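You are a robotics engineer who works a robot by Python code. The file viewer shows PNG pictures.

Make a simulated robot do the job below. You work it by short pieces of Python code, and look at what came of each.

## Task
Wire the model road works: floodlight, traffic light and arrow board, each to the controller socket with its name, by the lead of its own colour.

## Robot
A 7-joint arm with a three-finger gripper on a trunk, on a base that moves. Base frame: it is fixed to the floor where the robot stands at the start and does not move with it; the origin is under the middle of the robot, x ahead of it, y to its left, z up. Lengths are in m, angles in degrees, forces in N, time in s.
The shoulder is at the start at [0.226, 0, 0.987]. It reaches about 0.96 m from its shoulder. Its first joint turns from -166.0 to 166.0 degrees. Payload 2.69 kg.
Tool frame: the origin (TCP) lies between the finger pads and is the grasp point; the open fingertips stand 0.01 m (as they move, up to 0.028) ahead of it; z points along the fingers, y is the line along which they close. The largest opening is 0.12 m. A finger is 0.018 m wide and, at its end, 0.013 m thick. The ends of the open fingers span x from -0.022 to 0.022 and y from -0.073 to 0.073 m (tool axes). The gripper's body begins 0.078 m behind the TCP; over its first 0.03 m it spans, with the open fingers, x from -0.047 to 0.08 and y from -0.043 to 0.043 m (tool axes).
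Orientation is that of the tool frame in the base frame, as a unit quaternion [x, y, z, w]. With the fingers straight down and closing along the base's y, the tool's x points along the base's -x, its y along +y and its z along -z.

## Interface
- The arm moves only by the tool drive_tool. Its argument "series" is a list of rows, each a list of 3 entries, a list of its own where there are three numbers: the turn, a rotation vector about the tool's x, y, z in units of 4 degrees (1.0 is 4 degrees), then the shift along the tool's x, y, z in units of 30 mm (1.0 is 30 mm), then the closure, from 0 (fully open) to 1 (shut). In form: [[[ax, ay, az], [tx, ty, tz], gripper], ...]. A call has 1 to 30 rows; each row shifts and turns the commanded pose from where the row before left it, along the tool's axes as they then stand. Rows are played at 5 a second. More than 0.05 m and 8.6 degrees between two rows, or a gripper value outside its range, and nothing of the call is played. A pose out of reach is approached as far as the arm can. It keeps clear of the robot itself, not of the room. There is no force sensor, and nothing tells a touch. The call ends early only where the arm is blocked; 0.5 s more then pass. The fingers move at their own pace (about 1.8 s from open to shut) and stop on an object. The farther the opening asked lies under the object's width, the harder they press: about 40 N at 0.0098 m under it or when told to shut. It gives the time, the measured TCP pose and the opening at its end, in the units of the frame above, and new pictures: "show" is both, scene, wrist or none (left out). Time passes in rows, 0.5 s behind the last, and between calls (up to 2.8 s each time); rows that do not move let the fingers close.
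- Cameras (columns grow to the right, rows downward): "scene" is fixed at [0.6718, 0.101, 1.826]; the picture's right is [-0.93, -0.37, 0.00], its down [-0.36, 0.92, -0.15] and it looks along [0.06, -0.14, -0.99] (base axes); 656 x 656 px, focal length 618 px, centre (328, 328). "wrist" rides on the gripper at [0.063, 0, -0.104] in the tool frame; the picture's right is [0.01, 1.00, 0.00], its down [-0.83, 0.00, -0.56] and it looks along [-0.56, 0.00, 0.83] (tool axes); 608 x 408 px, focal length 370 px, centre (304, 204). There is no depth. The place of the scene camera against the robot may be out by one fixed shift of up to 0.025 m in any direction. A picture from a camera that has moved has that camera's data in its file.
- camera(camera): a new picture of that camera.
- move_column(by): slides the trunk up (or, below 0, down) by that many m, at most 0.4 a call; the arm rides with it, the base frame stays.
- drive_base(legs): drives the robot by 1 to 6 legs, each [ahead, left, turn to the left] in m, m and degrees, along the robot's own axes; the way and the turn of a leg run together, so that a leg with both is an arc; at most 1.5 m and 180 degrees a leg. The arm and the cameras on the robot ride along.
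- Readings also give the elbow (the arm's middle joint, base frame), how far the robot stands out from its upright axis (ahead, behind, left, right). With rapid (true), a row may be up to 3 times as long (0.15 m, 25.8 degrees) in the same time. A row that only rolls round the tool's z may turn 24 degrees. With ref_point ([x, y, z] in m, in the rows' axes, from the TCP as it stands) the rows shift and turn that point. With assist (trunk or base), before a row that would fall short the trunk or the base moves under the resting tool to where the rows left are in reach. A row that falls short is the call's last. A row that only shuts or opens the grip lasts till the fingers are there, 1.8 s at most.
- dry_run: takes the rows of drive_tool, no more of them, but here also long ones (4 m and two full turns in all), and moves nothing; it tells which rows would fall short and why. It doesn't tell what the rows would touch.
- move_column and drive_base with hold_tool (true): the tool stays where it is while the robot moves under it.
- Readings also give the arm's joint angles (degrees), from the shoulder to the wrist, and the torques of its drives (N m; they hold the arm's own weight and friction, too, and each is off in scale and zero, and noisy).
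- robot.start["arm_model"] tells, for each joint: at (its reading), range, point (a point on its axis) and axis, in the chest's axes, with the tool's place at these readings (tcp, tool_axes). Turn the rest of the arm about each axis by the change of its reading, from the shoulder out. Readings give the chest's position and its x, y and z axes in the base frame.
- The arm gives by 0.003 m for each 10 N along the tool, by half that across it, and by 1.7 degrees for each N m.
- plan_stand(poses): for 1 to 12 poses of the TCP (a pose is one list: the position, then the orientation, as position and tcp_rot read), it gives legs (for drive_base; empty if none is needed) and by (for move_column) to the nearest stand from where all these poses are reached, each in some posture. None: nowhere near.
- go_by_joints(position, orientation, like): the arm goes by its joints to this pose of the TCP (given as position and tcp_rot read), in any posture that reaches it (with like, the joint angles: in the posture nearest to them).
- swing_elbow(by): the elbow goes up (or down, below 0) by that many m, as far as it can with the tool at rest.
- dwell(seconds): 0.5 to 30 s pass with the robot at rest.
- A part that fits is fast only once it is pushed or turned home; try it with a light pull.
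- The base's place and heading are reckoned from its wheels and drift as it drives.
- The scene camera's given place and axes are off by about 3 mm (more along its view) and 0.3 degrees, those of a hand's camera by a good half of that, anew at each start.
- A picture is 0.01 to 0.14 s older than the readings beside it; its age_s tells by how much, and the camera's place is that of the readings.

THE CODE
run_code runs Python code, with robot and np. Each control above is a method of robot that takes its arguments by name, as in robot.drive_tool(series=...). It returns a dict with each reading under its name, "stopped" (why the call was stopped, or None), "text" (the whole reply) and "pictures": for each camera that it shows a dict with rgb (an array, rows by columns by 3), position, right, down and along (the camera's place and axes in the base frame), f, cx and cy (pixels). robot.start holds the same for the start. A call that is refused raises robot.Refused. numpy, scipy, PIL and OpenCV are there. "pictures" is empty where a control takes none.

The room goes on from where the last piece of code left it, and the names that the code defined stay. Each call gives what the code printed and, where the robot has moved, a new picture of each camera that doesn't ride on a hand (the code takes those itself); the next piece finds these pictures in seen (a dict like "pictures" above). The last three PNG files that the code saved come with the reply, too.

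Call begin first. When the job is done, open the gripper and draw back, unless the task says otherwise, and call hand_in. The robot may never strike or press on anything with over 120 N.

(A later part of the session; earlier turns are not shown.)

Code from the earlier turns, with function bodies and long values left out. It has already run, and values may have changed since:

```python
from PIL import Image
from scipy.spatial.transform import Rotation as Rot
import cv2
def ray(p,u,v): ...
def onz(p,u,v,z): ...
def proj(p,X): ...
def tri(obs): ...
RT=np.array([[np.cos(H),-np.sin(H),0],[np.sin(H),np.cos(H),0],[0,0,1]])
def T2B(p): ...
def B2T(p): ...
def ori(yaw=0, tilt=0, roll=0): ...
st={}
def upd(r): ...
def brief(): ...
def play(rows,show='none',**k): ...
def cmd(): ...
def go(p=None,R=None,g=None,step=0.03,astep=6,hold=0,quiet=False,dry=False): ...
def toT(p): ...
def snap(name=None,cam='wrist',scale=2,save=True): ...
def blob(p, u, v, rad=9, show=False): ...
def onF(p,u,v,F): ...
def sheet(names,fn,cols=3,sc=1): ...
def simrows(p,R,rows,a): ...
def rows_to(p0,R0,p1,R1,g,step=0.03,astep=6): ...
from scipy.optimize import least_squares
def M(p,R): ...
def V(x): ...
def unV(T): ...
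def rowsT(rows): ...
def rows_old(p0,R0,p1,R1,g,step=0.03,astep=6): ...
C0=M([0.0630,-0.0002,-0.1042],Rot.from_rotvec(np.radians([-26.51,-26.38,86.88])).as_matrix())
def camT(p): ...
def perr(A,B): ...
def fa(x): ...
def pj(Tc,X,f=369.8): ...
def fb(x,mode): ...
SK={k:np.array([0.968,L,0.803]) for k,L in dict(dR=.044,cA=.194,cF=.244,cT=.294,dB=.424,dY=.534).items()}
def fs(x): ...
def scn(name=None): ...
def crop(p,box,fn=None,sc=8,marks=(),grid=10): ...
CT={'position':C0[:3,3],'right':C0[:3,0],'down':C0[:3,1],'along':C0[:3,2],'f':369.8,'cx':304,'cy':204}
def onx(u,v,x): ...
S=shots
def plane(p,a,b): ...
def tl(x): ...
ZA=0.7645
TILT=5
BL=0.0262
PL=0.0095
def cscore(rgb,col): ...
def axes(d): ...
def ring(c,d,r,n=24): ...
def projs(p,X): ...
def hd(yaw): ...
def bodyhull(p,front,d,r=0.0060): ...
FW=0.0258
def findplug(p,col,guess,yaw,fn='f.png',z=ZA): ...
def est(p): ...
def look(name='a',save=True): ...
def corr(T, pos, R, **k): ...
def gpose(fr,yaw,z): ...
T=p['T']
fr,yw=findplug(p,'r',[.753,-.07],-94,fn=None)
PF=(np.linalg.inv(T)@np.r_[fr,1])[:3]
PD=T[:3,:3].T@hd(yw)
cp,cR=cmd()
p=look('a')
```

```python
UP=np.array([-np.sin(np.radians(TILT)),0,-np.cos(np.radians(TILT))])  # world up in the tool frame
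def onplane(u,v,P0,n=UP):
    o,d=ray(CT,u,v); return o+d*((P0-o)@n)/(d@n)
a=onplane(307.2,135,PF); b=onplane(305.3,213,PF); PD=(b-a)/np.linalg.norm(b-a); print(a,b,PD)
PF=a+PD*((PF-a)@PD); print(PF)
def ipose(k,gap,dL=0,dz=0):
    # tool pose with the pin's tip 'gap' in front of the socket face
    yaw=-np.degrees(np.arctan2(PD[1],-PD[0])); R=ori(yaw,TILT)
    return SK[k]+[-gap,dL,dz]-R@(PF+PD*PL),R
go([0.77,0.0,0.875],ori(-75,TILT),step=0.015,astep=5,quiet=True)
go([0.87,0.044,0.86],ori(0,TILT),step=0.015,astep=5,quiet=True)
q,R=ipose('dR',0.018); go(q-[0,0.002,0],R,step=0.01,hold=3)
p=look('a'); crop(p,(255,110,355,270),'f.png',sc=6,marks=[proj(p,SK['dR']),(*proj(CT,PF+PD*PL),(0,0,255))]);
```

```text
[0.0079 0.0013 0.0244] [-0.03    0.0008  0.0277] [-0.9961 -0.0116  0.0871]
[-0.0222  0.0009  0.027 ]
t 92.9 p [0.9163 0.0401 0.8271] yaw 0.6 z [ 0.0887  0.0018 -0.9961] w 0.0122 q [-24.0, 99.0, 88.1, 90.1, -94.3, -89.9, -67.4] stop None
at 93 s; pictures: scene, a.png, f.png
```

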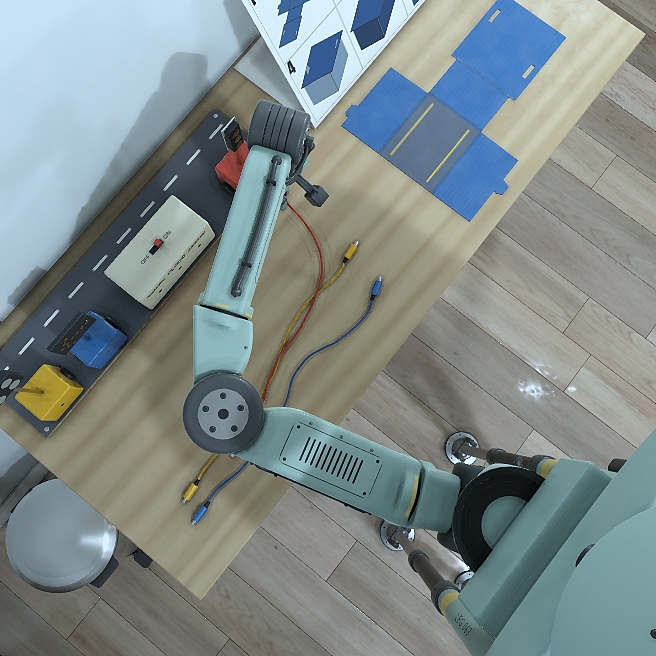

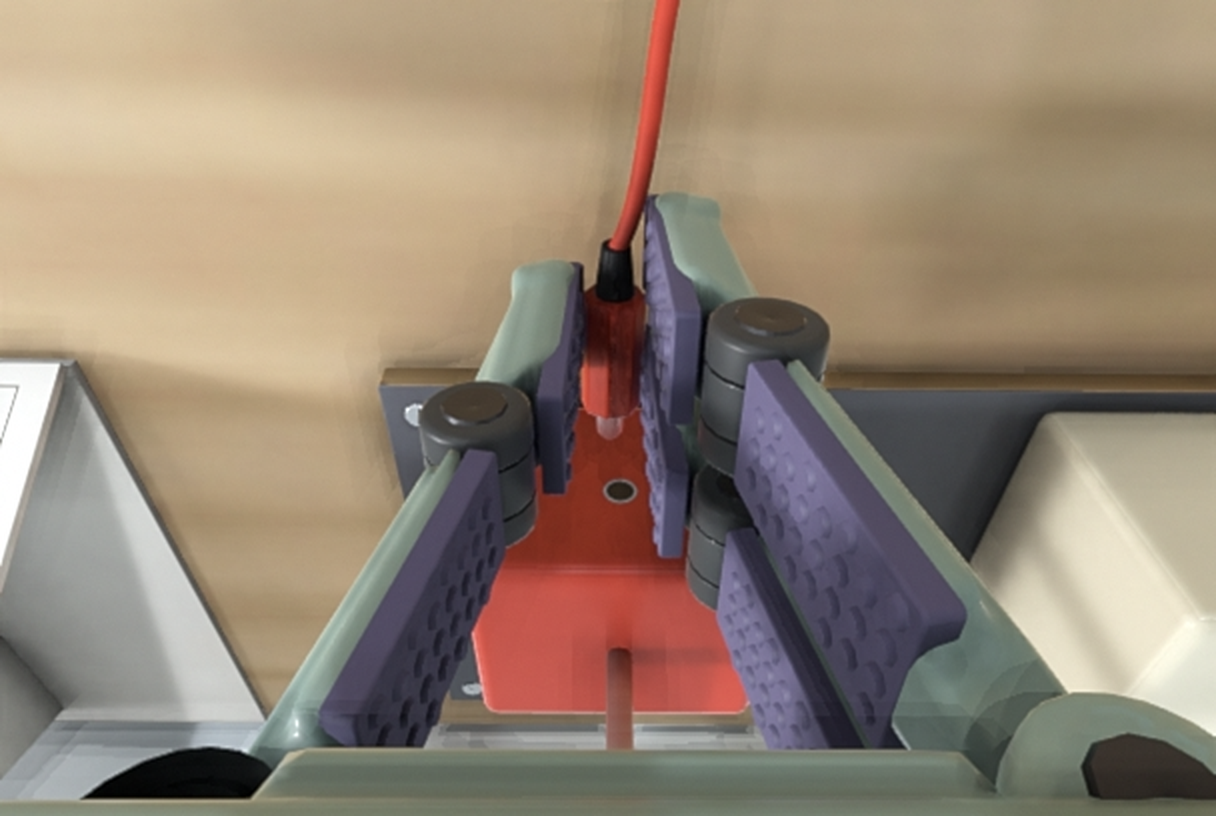

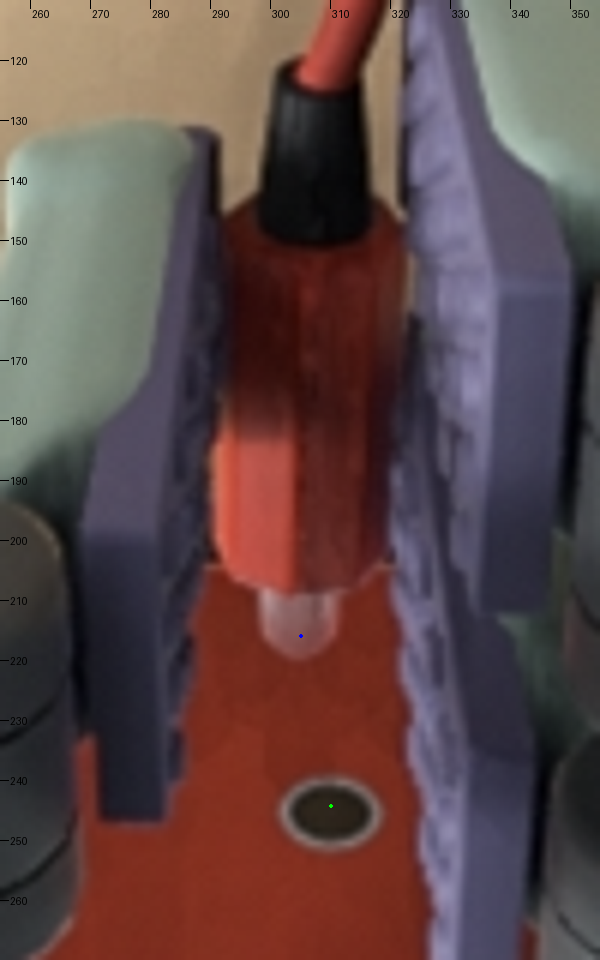

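```python
def setplug(ub,up):
    global PF,PD
    a=onplane(ub,135,PF); b=onplane(up,213,PF); PD=(b-a)/np.linalg.norm(b-a); PF=a+PD*((PF-a)@PD); print('PF',PF,'PD',PD)
setplug(307.3,304.7)
def sockpx(p,k,rad=11):
    uv=proj(p,SK[k]); 
    im=p['rgb'].astype(np.float32); u0,v0=int(uv[0]),int(uv[1])
    w=cv2.resize(im[v0-rad:v0+rad+1,u0-rad-3:u0+rad+4].max(2),None,fx=8,fy=8,interpolation=cv2.INTER_CUBIC)
    g=cv2.GaussianBlur(w,(0,0),12); c=np.array(w.shape)//2
    sub=g[c[0]-40:c[0]+40,c[1]-40:c[1]+40]; iy,ix=np.unravel_index(sub.argmin(),sub.shape); iy+=c[0]-40; ix+=c[1]-40
    lo=g[iy,ix]; hi=np.median(w[iy,max(ix-85,0):max(ix-60,1)].tolist()+w[iy,ix+60:ix+85].tolist())
    m=(w<lo+0.45*(hi-lo)).astype(np.uint8); n,lab,stt,cen=cv2.connectedComponentsWithStats(m); i=lab[iy,ix]
    return np.array([u0-rad-3+(cen[i][0]+.5)/8,v0-rad+(cen[i][1]+.5)/8]),stt[i][2:4]/8
def relsock(p,k,uv=None):
    # socket minus pin tip, in table axes
    if uv is None: uv,sz=sockpx(p,k)
    else: sz=None
    o,d=ray(p,*uv); X=o+d*((SK[k]-o)@d); T=p['T']; tip=T[:3,3]+T[:3,:3]@(PF+PD*PL)
    print('sock px',uv,sz,'pred',proj(p,SK[k]),'socket-tip mm',(X-tip)*1000,'plug dir',T[:3,:3]@PD)
    return X-tip
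def fcrop(p,k,fn='f.png',box=(265,170,345,260),sc=8):
    return crop(p,box,fn,sc=sc,marks=[proj(p,SK[k]),(*proj(CT,PF+PD*PL),(0,0,255))])
d=relsock(p,'dR')
q,R=ipose('dR',0.01); cp,cR=cmd()
tipc=cp+cR@(PF+PD*PL)
go(tipc+d-[0.010,0,0]-R@(PF+PD*PL),R,step=0.004,hold=2)
p=look('a',False); d=relsock(p,'dR'); im1=fcrop(p,'dR',None)
go(cmd()[0]+d-[0.005,0,0],step=0.003,hold=2)
p=look('a',False); d=relsock(p,'dR'); im2=fcrop(p,'dR',None)
Image.fromarray(np.hstack([im1,im2])).save('f.png')
```

```text
PF [-0.0222  0.0007  0.027 ] PD [-0.996  -0.0195  0.0871]
sock px [310.134  245.4899] [13.25  9.  ] pred [310.1506 244.3154] socket-tip mm [17.3693  2.856   0.8506] plug dir [ 1.     -0.0097  0.0011]
t 93.8 p [0.9247 0.0451 0.8286] yaw 1.1 z [ 0.0887  0.0021 -0.9961] w 0.0122 q [-23.8, 98.9, 88.0, 88.4, -94.2, -90.2, -66.5] stop None
sock px [302.6092 230.2509] [13.75  9.  ] pred [300.5788 228.2839] socket-tip mm [ 9.092  -0.6833 -0.6019] plug dir [ 1.     -0.0007  0.001 ]
t 94.7 p [0.9293 0.0424 0.8269] yaw 1.0 z [ 0.0887  0.002  -0.9961] w 0.0122 q [-23.2, 98.7, 88.1, 87.5, -94.0, -90.2, -66.1] stop None
sock px [306.5481 226.6022] [14.25  8.75] pred [304.4412 224.7556] socket-tip mm [5.6647 1.0091 0.6547] plug dir [ 1.     -0.001   0.0019]
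at 95 s; pictures: scene, f.png
```

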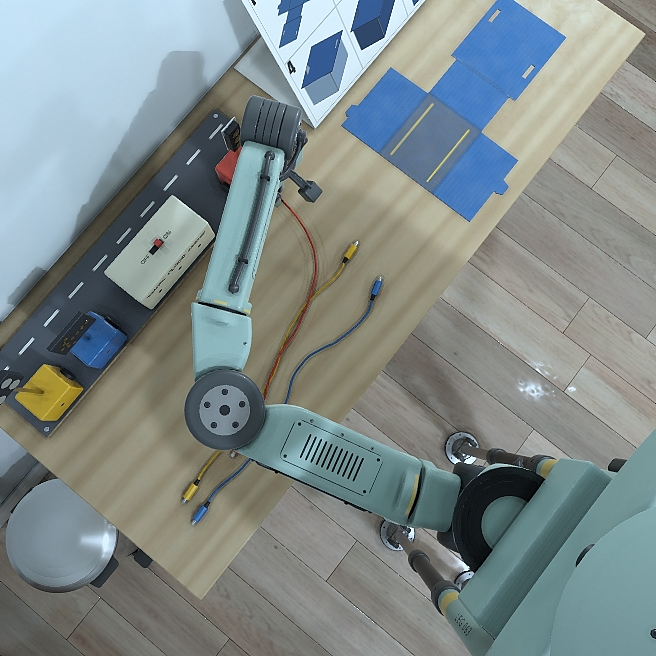

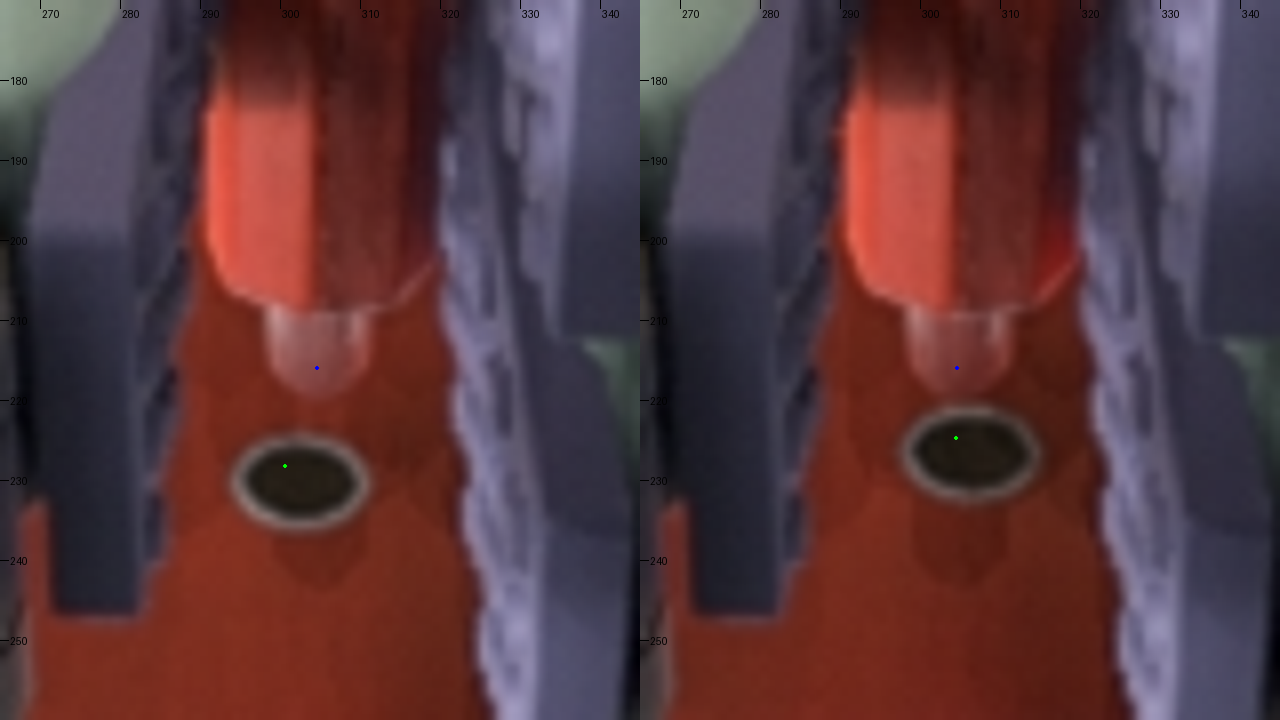

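```python
def stepin(dv,hold=1):
    r=go(cmd()[0]+np.array(dv),step=0.002,hold=hold,quiet=True); p=look('a',False)
    T=p['T']; tip=T[:3,3]+T[:3,:3]@(PF+PD*PL)
    print('tip-sock mm',np.round((tip-SK[K])*1000,1),'meas-cmd',np.round(perr(T,M(*cmd())),2),'tq',r['joint torques'],r['gripper_width'],r['stopped'])
    return p
K='dR'
p=stepin([0.002,0.0006,0.0003]); d=relsock(p,K); ims=[fcrop(p,K,None,sc=6)]
p=stepin([0.002,d[1]*.5,d[2]*.3]); ims.append(fcrop(p,K,None,sc=6))
p=stepin([0.002,0,0]); ims.append(fcrop(p,K,None,sc=6))
Image.fromarray(np.hstack(ims)).save('f.png')
```

```text
tip-sock mm [-2.6  0.9  0.6] meas-cmd [ 1.96  0.4   0.09  0.03 -0.01 -0.03] tq [0.14, 18.33, -10.53, -0.99, 0.13, 0.01, -0.01] 0.0122 None
sock px [304.8535 223.0666] [14.     7.625] pred [302.4421 219.4135] socket-tip mm [3.7558 0.2058 0.4328] plug dir [ 1.     -0.0004  0.0003]
tip-sock mm [0.3 0.1 0.5] meas-cmd [ 2.84 -0.44 -0.15 -0.06  0.04 -0.  ] tq [0.19, 19.07, -10.58, -1.11, 0.04, -0.07, 0.0] 0.0122 None
tip-sock mm [0.9 0.9 0.6] meas-cmd [ 1.44  0.38 -0.1  -0.01 -0.04 -0.12] tq [-0.29, 19.17, -10.8, -0.59, 0.08, -0.01, -0.02] 0.0122 None
at 97 s; pictures: scene, f.png
```

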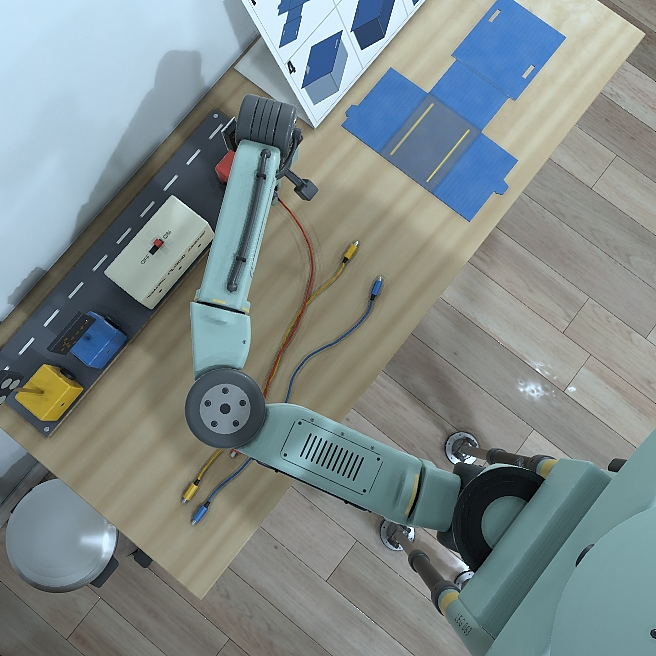

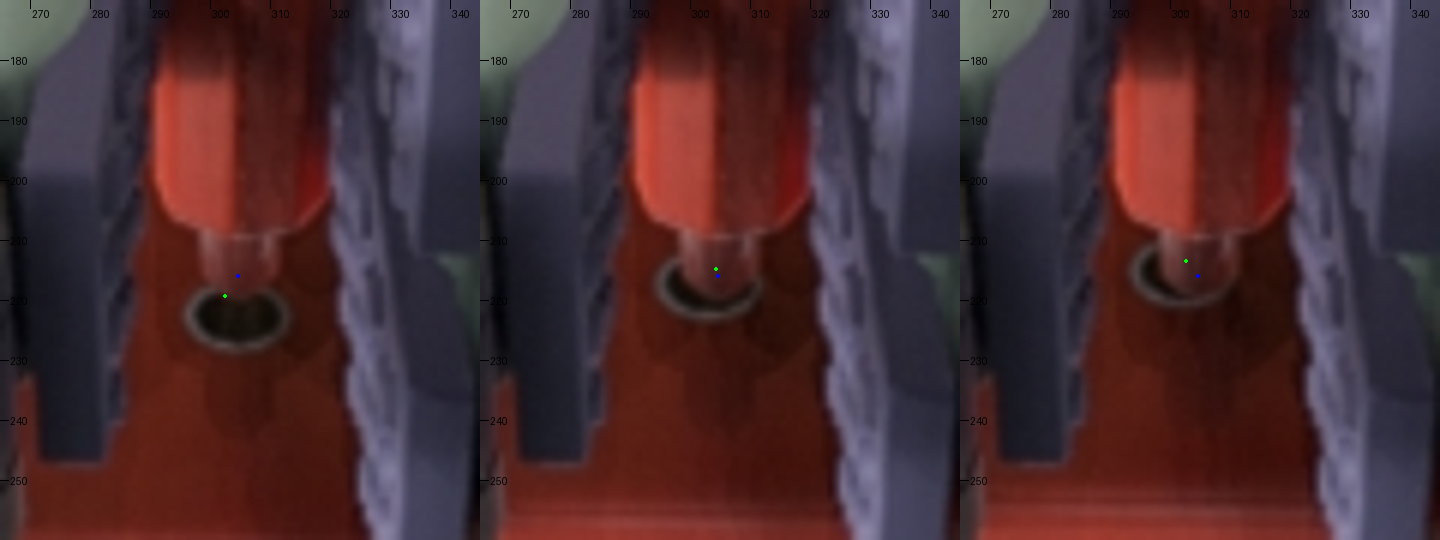

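```python
ims=[]
for dv in ([0.0015,-0.0008,0],[0.002,0,0],[0.002,0,0]):
    p=stepin(dv); ims.append(fcrop(p,K,None,sc=6))
Image.fromarray(np.hstack(ims)).save('f.png')
```

```text
tip-sock mm [2.7 0.5 0.8] meas-cmd [ 1.79  0.71  0.16 -0.03  0.06 -0.05] tq [-0.63, 18.98, -10.71, -0.98, 0.48, 0.23, -0.08] 0.0122 None
tip-sock mm [ 3.6  1.3 -0.4] meas-cmd [ 0.72  1.6  -0.98 -0.08  0.2  -0.09] tq [-1.1, 20.88, -12.13, -2.08, 0.65, 0.08, -0.02] 0.0122 None
tip-sock mm [ 5.1  1.2 -1.7] meas-cmd [ 0.27  1.33 -2.19 -0.03  0.37  0.08] tq [-0.58, 20.88, -11.66, -2.34, 1.24, 0.63, 0.01] 0.0122 None
at 99 s; pictures: scene, f.png
```

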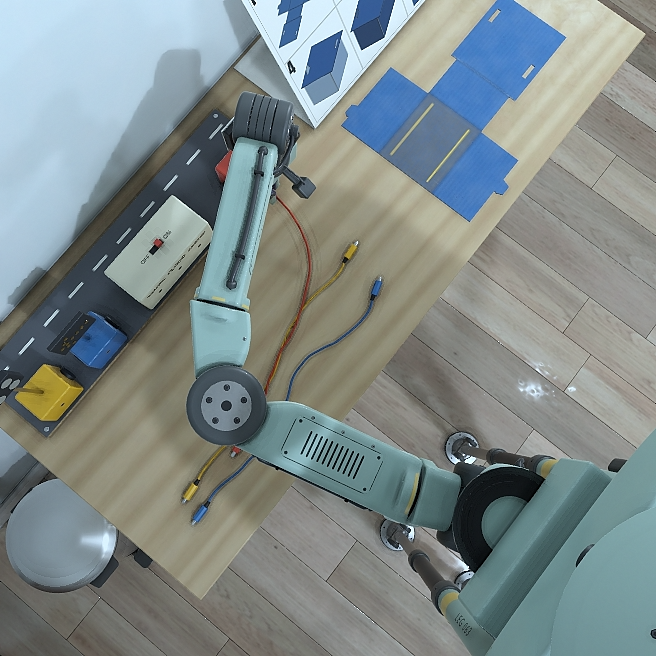

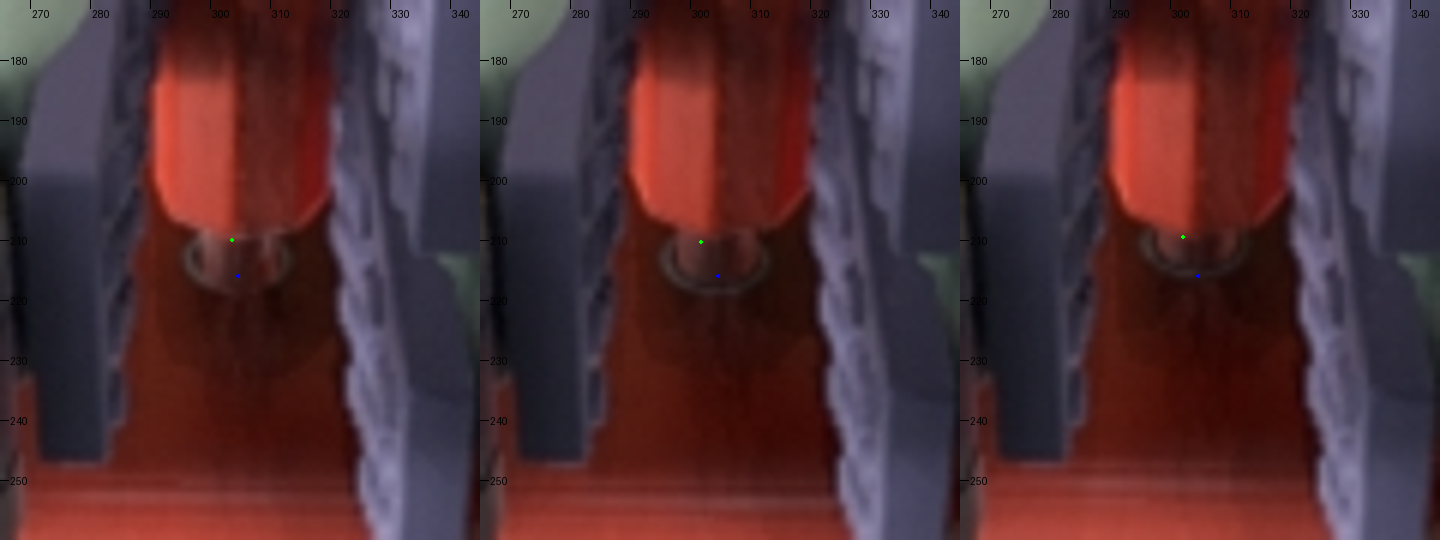

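```python
ims=[]
for dv in ([0.0005,0.0003,-0.002],[0.002,0,0],[0.002,0,0]):
    p=stepin(dv); ims.append(fcrop(p,K,None,sc=6))
Image.fromarray(np.hstack(ims)).save('f.png')
```

```text
tip-sock mm [ 4.7  0.5 -1.1] meas-cmd [-0.58  0.44  0.43 -0.01  0.33 -0.09] tq [-1.12, 20.39, -10.88, -1.97, 1.24, 0.83, -0.07] 0.0122 None
tip-sock mm [ 6.3  0.8 -0.4] meas-cmd [-1.04  0.7   1.14  0.03  0.32  0.02] tq [-0.91, 19.84, -11.34, -2.78, 1.56, 1.17, 0.02] 0.0122 None
tip-sock mm [ 7.   0.5 -2.4] meas-cmd [-2.25  0.4  -0.78  0.05  0.5  -0.01] tq [-0.43, 20.58, -11.5, -3.68, 2.08, 1.75, 0.04] 0.0122 None
at 100 s; pictures: scene, f.png
```

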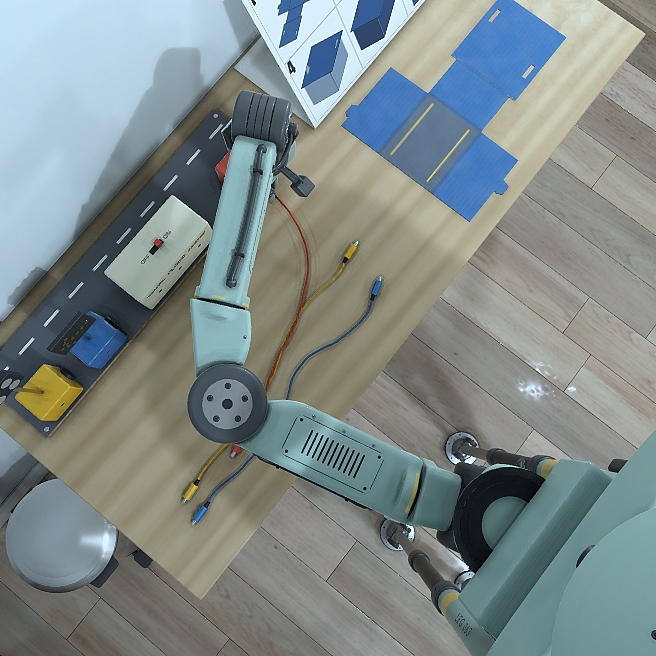

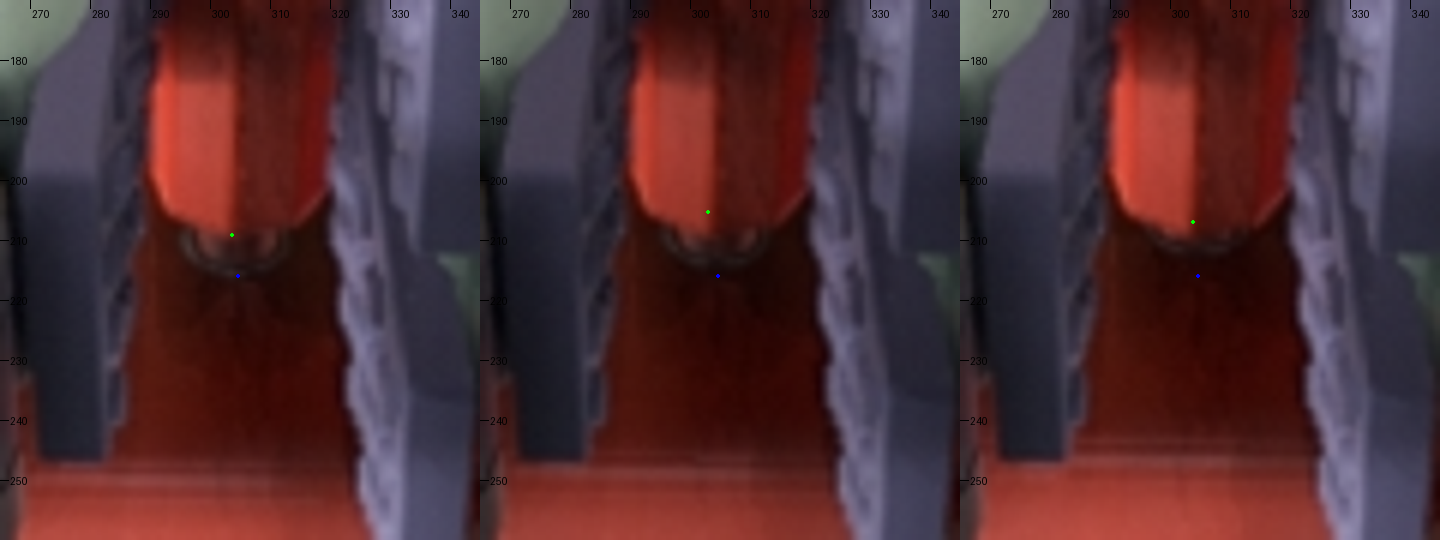

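```python
AM=robot.start['arm_model']
def jac(r):
    q=np.radians(np.array(r['joint angles'])-AM['at']); Tm=np.eye(4); ax=[];pt=[]
    for i in range(7):
        a=np.array(AM['axis'][i]);a=a/np.linalg.norm(a);P=np.array(AM['point'][i])
        ax.append(Tm[:3,:3]@a);pt.append(Tm[:3,:3]@P+Tm[:3,3])
        Ri=Rot.from_rotvec(a*q[i]).as_matrix(); Tm=Tm@M(P-Ri@P,Ri)
    Rt=Tm[:3,:3]@np.array(AM['tool_axes']).T; tcp=Tm[:3,:3]@np.array(AM['tcp'])+Tm[:3,3]; X=tcp+Rt@np.array([-0.025,0,0.027])
    Rc=RT.T@np.array(r['chest axes']).T
    return np.array([Rc@np.cross(ax[i],X-pt[i]) for i in range(7)])
SIG=np.array([.3,.6,.5,.3,.12,.12,.1])
tq0=np.array([0.1,18.8,-10.6,-1.0,0.08,-0.02,0])
def force(r=None):
    r=r or st['r']; J=jac(r); return np.linalg.lstsq(J/SIG[:,None],(np.array(r['joint torques'])-tq0)/SIG,rcond=None)[0]
def stepin(dv,hold=1,step=0.002):
    r=go(cmd()[0]+np.array(dv),step=step,hold=hold,quiet=True); p=look('a',False)
    T=p['T']; tip=T[:3,3]+T[:3,:3]@(PF+PD*PL); p['F']=force(); p['tip']=tip-SK[K]
    print('tip-sock mm',np.round((tip-SK[K])*1000,1),'meas-cmd',np.round(perr(T,M(*cmd())),1),'F',np.round(p['F'],1),r['gripper_width'],r['stopped'])
    return p
print(force())
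ims=[]
for i in range(3):
    p=stepin([0.002,0,0]); ims.append(fcrop(p,K,None,sc=6))
    if abs(p['F'][0])>28: break
Image.fromarray(np.hstack(ims)).save('f.png')
```

```text
[10.0272 -2.4797  0.1138]
tip-sock mm [ 9.8 -0.1 -1.5] meas-cmd [-1.5 -0.1  0.1  0.   0.5 -0. ] F [ 8.5 -1.3  0.4] 0.0122 None
tip-sock mm [10.3  0.9 -1.5] meas-cmd [-3.   0.9  0.  -0.1  0.4 -0.1] F [ 8.2 -0.8  0.4] 0.0122 None
tip-sock mm [11.2  0.9 -1. ] meas-cmd [-3.9  0.8  0.8  0.   0.8 -0.1] F [14.1 -2.4  0.2] 0.0122 None
at 102 s; pictures: scene, f.png
```

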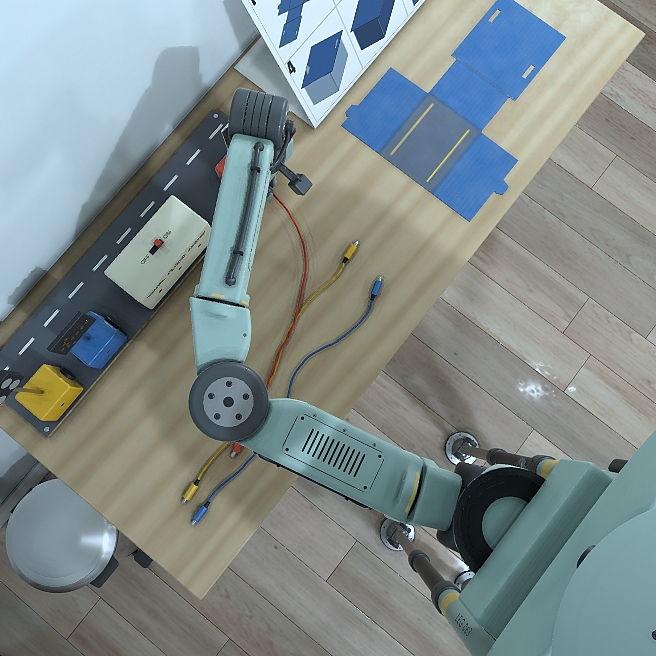

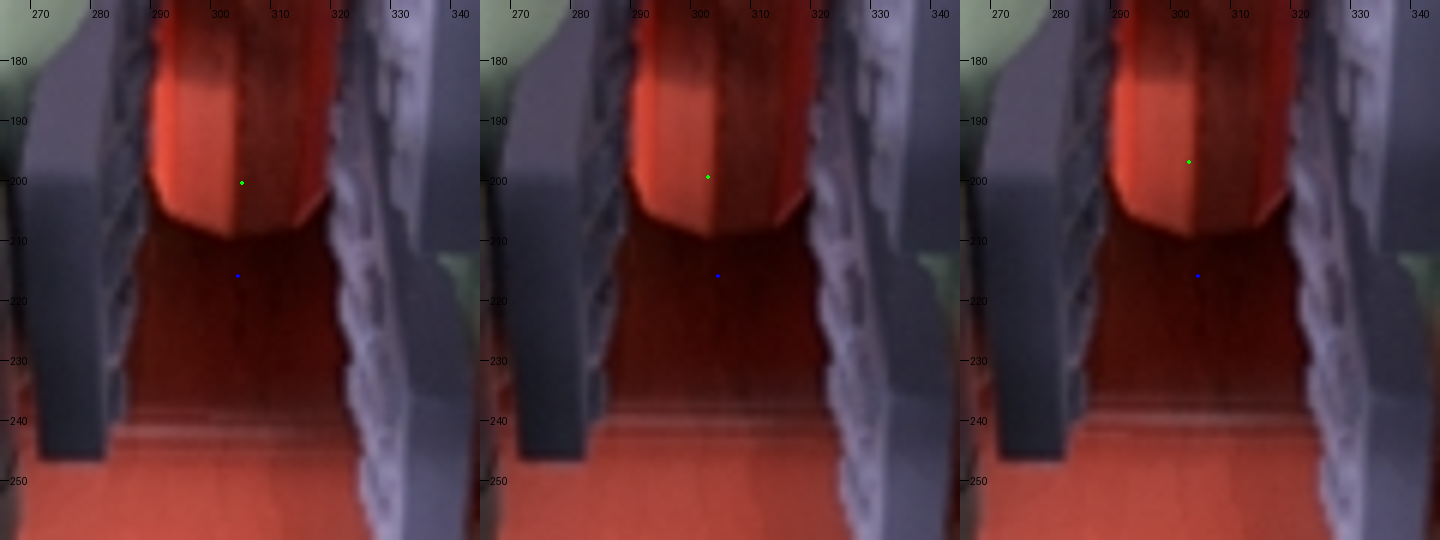

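```python
ims=[]
p=stepin([0.002,0,0]); ims.append(fcrop(p,K,None,sc=6))
p=stepin([-0.006,0,0]); ims.append(fcrop(p,K,None,sc=6))
p=stepin([-0.0025,0,0]); ims.append(fcrop(p,K,None,sc=6))
Image.fromarray(np.hstack(ims)).save('f.png')
```

```text
tip-sock mm [11.2  0.5 -1.9] meas-cmd [-5.8  0.4  0.   0.   1.1  0. ] F [18.4 -3.4  0.4] 0.0122 None
tip-sock mm [10.5  0.7 -1. ] meas-cmd [-0.8  0.5  0.5  0.1  0.2  0.1] F [ 6.  -1.2 -0.9] 0.0122 None
tip-sock mm [10.9  0.8 -0.2] meas-cmd [ 1.9  0.8  1.  -0.1 -0.2 -0.1] F [-0.1  1.6 -0.7] 0.0122 None
at 104 s; pictures: scene, f.png
```

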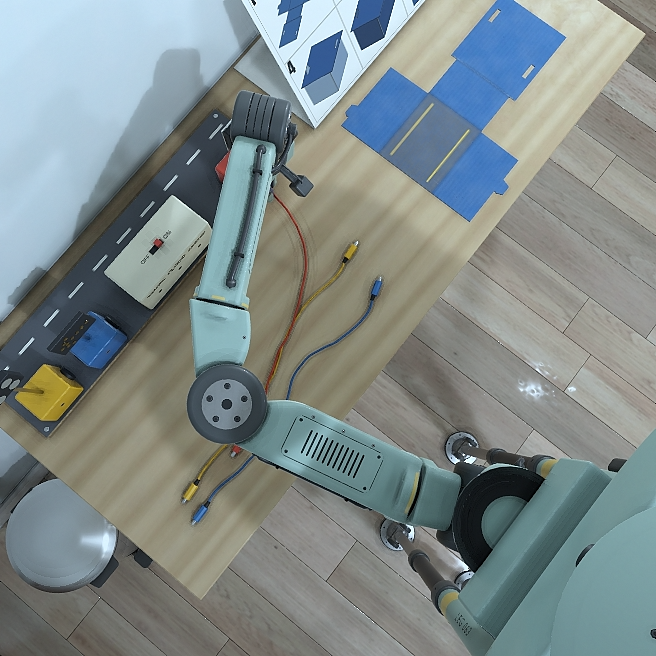

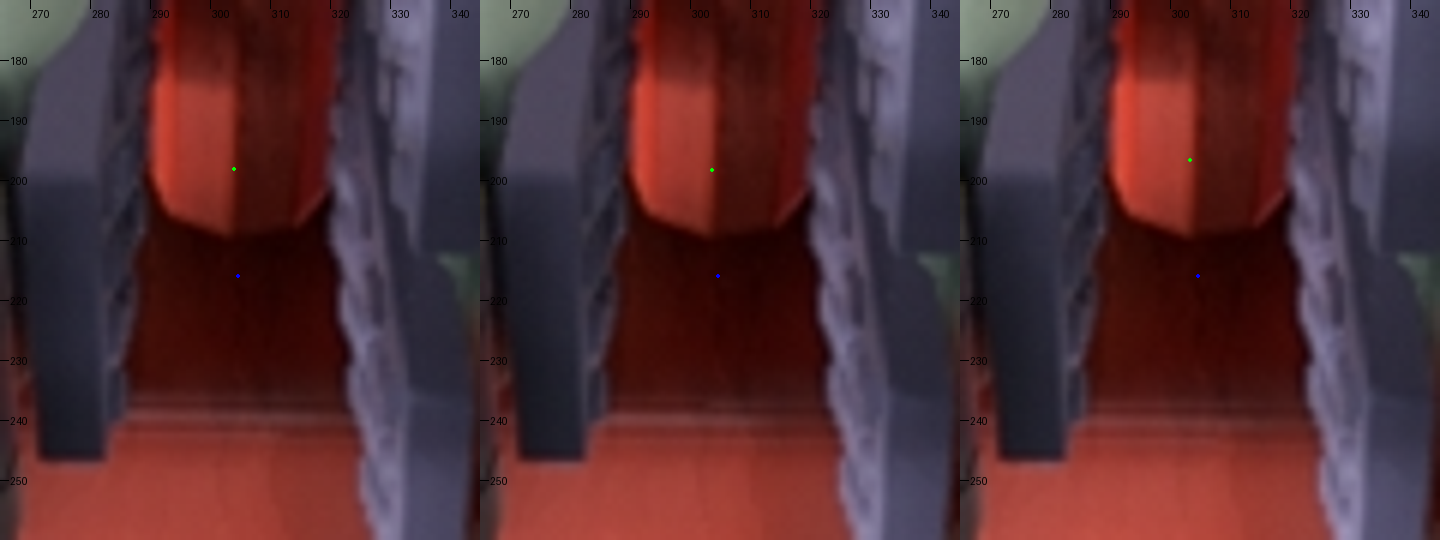

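```python
ims=[]
p=stepin([-0.002,0,0],hold=2); ims.append(fcrop(p,K,None,sc=6))
p=stepin([0.009,0,0]); ims.append(fcrop(p,K,None,sc=6))
p=stepin([-0.0065,0,0]); 
go(g=0.76,hold=3); p=look('a',False); ims.append(fcrop(p,K,None,sc=6))
Image.fromarray(np.hstack(ims)).save('f.png')
go(cmd()[0]+[-0.006,0,0.03],step=0.008,quiet=True)
go([0.92,0.044,0.87],g=0.3,quiet=True)
go([0.925,0.10,0.84],ori(-60,0),g=0.0,hold=2)
p=look('a')
```

```text
tip-sock mm [10.5  0.6 -0.7] meas-cmd [ 3.4  0.6  0.3 -0.2 -0.5 -0.1] F [-7.   2.6  0.6] 0.0122 None
tip-sock mm [11.2  0.2 -1. ] meas-cmd [-4.3  0.   0.9  0.2  0.9 -0.1] F [17.8 -2.9 -2.3] 0.0122 None
tip-sock mm [11.1  1.4 -1. ] meas-cmd [ 1.7  1.4  0.4 -0.1  0.1 -0.1] F [ 2.2  1.8 -0.7] 0.0122 None
t 108.6 p [0.9445 0.044  0.8276] yaw 1.1 z [ 0.0848  0.0015 -0.9964] w 0.0293 q [-21.9, 98.4, 88.5, 83.6, -93.8, -90.2, -63.4] stop None
t 113.5 p [0.9277 0.1006 0.8393] yaw -59.9 z [ 0.0026  0.0011 -1.    ] w 0.12 q [-29.1, 96.9, 84.3, 87.0, -96.3, -96.0, 0.8] stop None
at 114 s; pictures: scene, f.png, a.png
```

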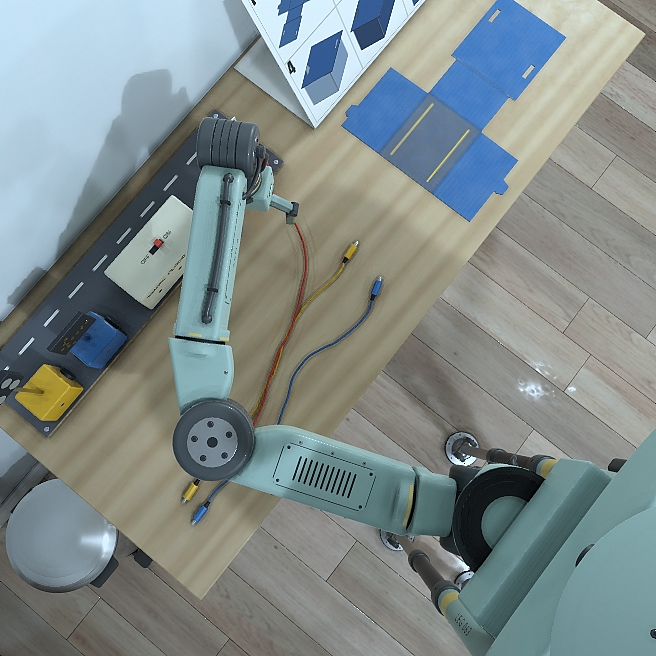

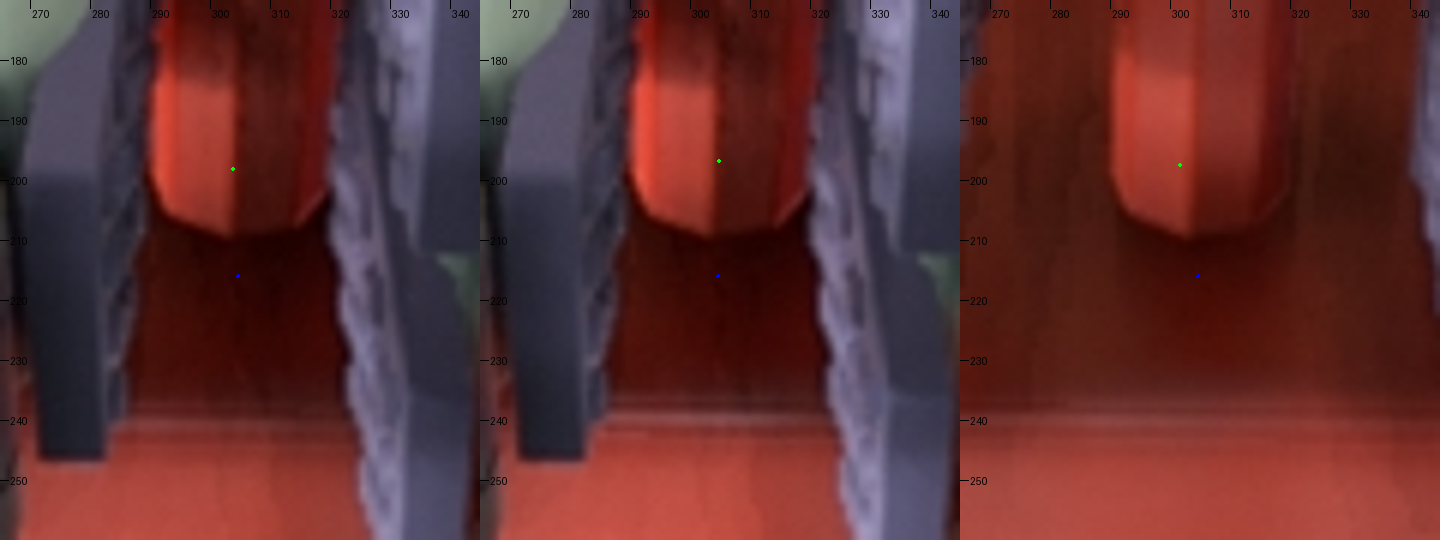

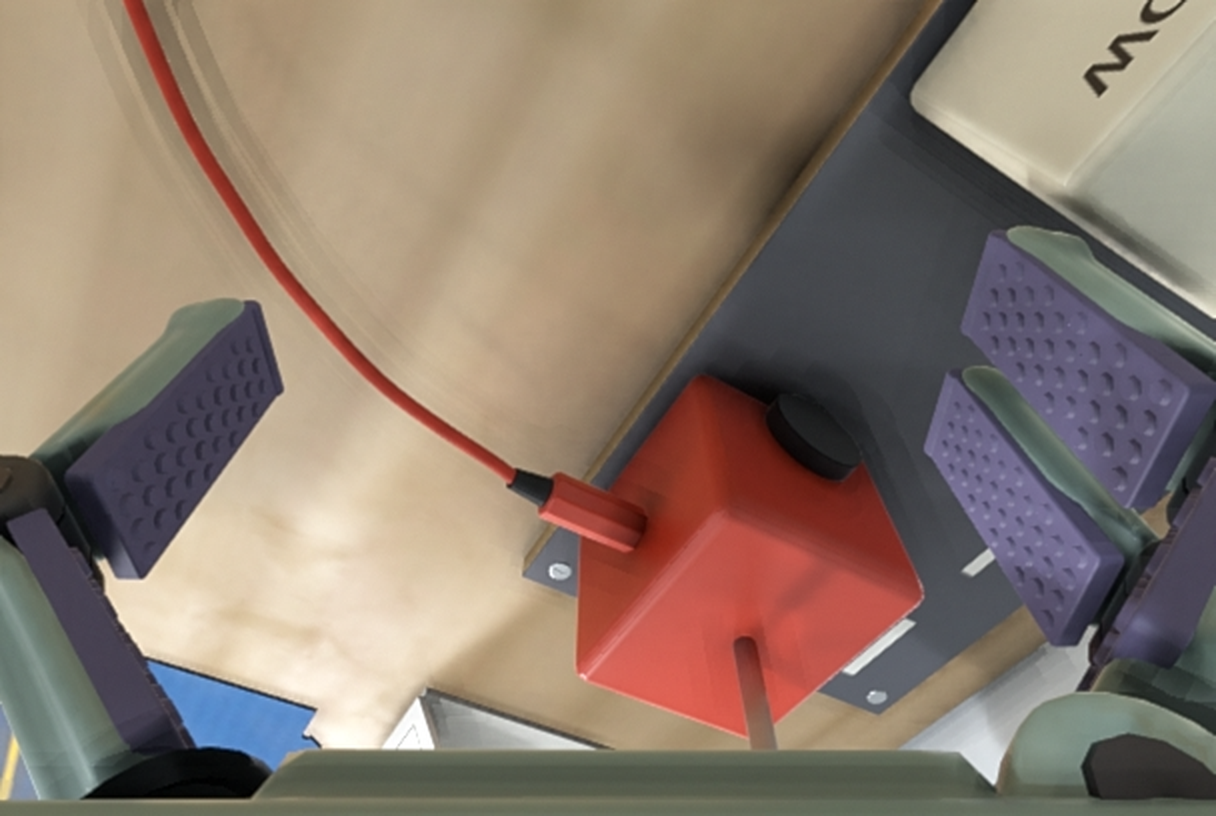

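```python
go([0.90,0.10,0.90],quiet=True)
go([0.80,0.25,0.90],ori(0,TILT),g=0.72,quiet=True)
go([0.71,0.39,0.85],ori(90,TILT),dry=True)
```

```text
every row is in reach
at 117 s; pictures: scene
```

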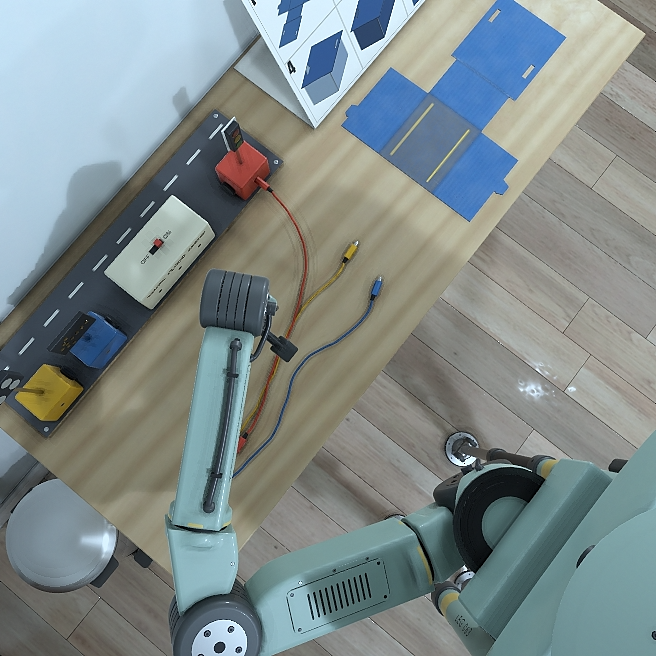

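```python
go([0.707,0.39,0.825],ori(92,TILT),hold=2)
p=look('a'); fr,yw=findplug(p,'r',[.707,.409],92)
```

```text
t 121.1 p [0.7087 0.3909 0.8235] yaw 92.2 z [-0.002   0.0871 -0.9962] w 0.0333 q [-89.3, 105.7, 84.1, 132.6, -101.9, -87.1, -136.1] stop None
plug front [0.7046 0.4213 0.7645] yaw 96.2 r 0.0063 med res 0.13
at 121 s; pictures: scene, a.png, f.png
```

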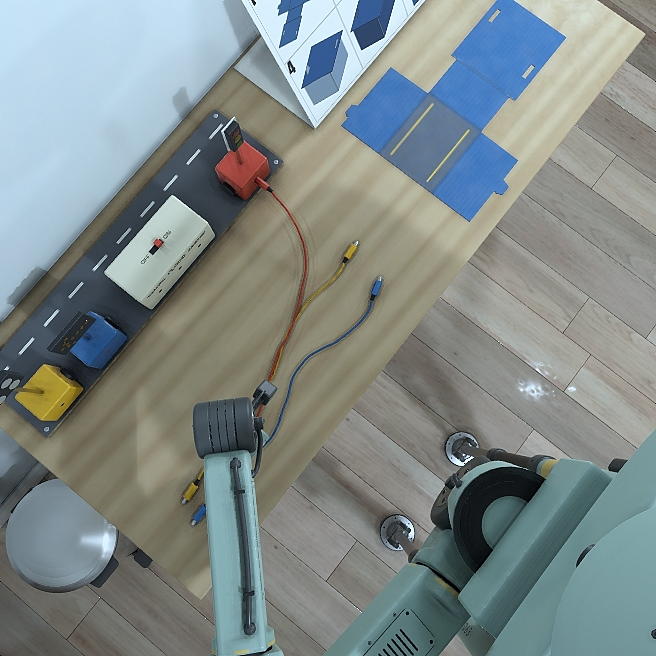

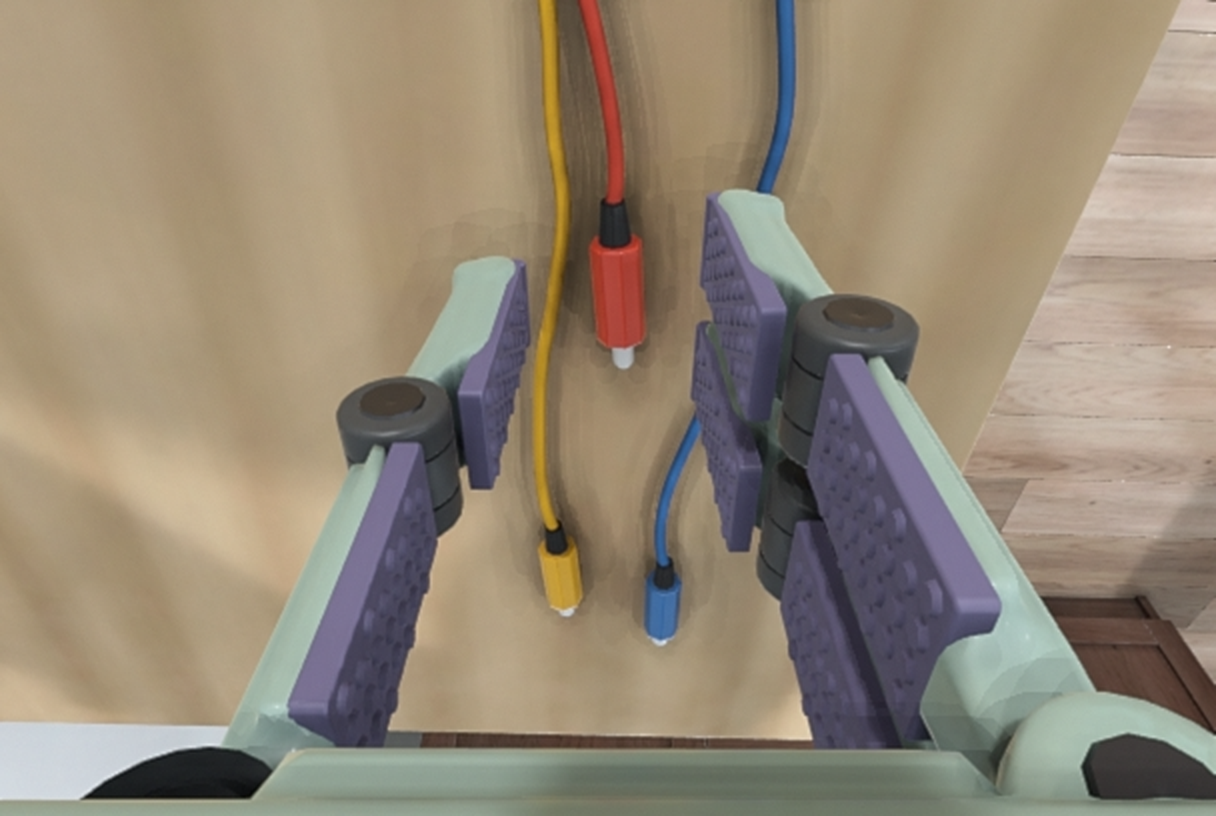

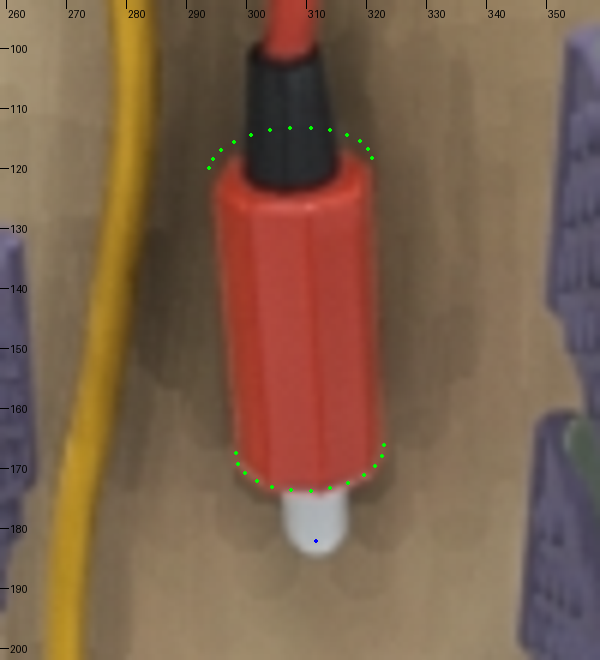

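```python
for uv in [(562,190),(557,270),(546,340),(540,400),(541,480),(552,525)]: print('y',onz(p,uv[0]/2,uv[1]/2,.7612))
for uv in [(786,100),(765,190),(695,422),(676,468),(662,520)]: print('b',onz(p,uv[0]/2,uv[1]/2,.7612))
go([0.708,0.459,0.815],ori(90,0),g=1.0,hold=3)
p=look('a')
mk=[proj(p,[0.708+a,0.459+b,0.76]) for a,b in ((0.013,-.009),(0.013,.009),(-0.013,-.022),(-0.013,.022))]
crop(p,(200,20,420,300),'f.png',sc=4,marks=mk);
```

```text
y [0.7199 0.3855 0.7612]
y [0.7211 0.4057 0.7612]
y [0.724  0.4262 0.7612]
y [0.7259 0.4462 0.7612]
y [0.7261 0.4771 0.7612]
y [0.7229 0.4971 0.7612]
b [0.673  0.3639 0.7612]
b [0.674  0.3835 0.7612]
b [0.682  0.4523 0.7612]
b [0.6856 0.4704 0.7612]
b [0.6879 0.4932 0.7612]
t 122.3 p [0.7113 0.4605 0.8147] yaw 90.3 z [ 0.0012  0.0016 -1.    ] w 0.0001 q [-97.1, 101.2, 85.4, 125.1, -101.8, -87.2, -119.0] stop None
at 122 s; pictures: scene, a.png, f.png
```

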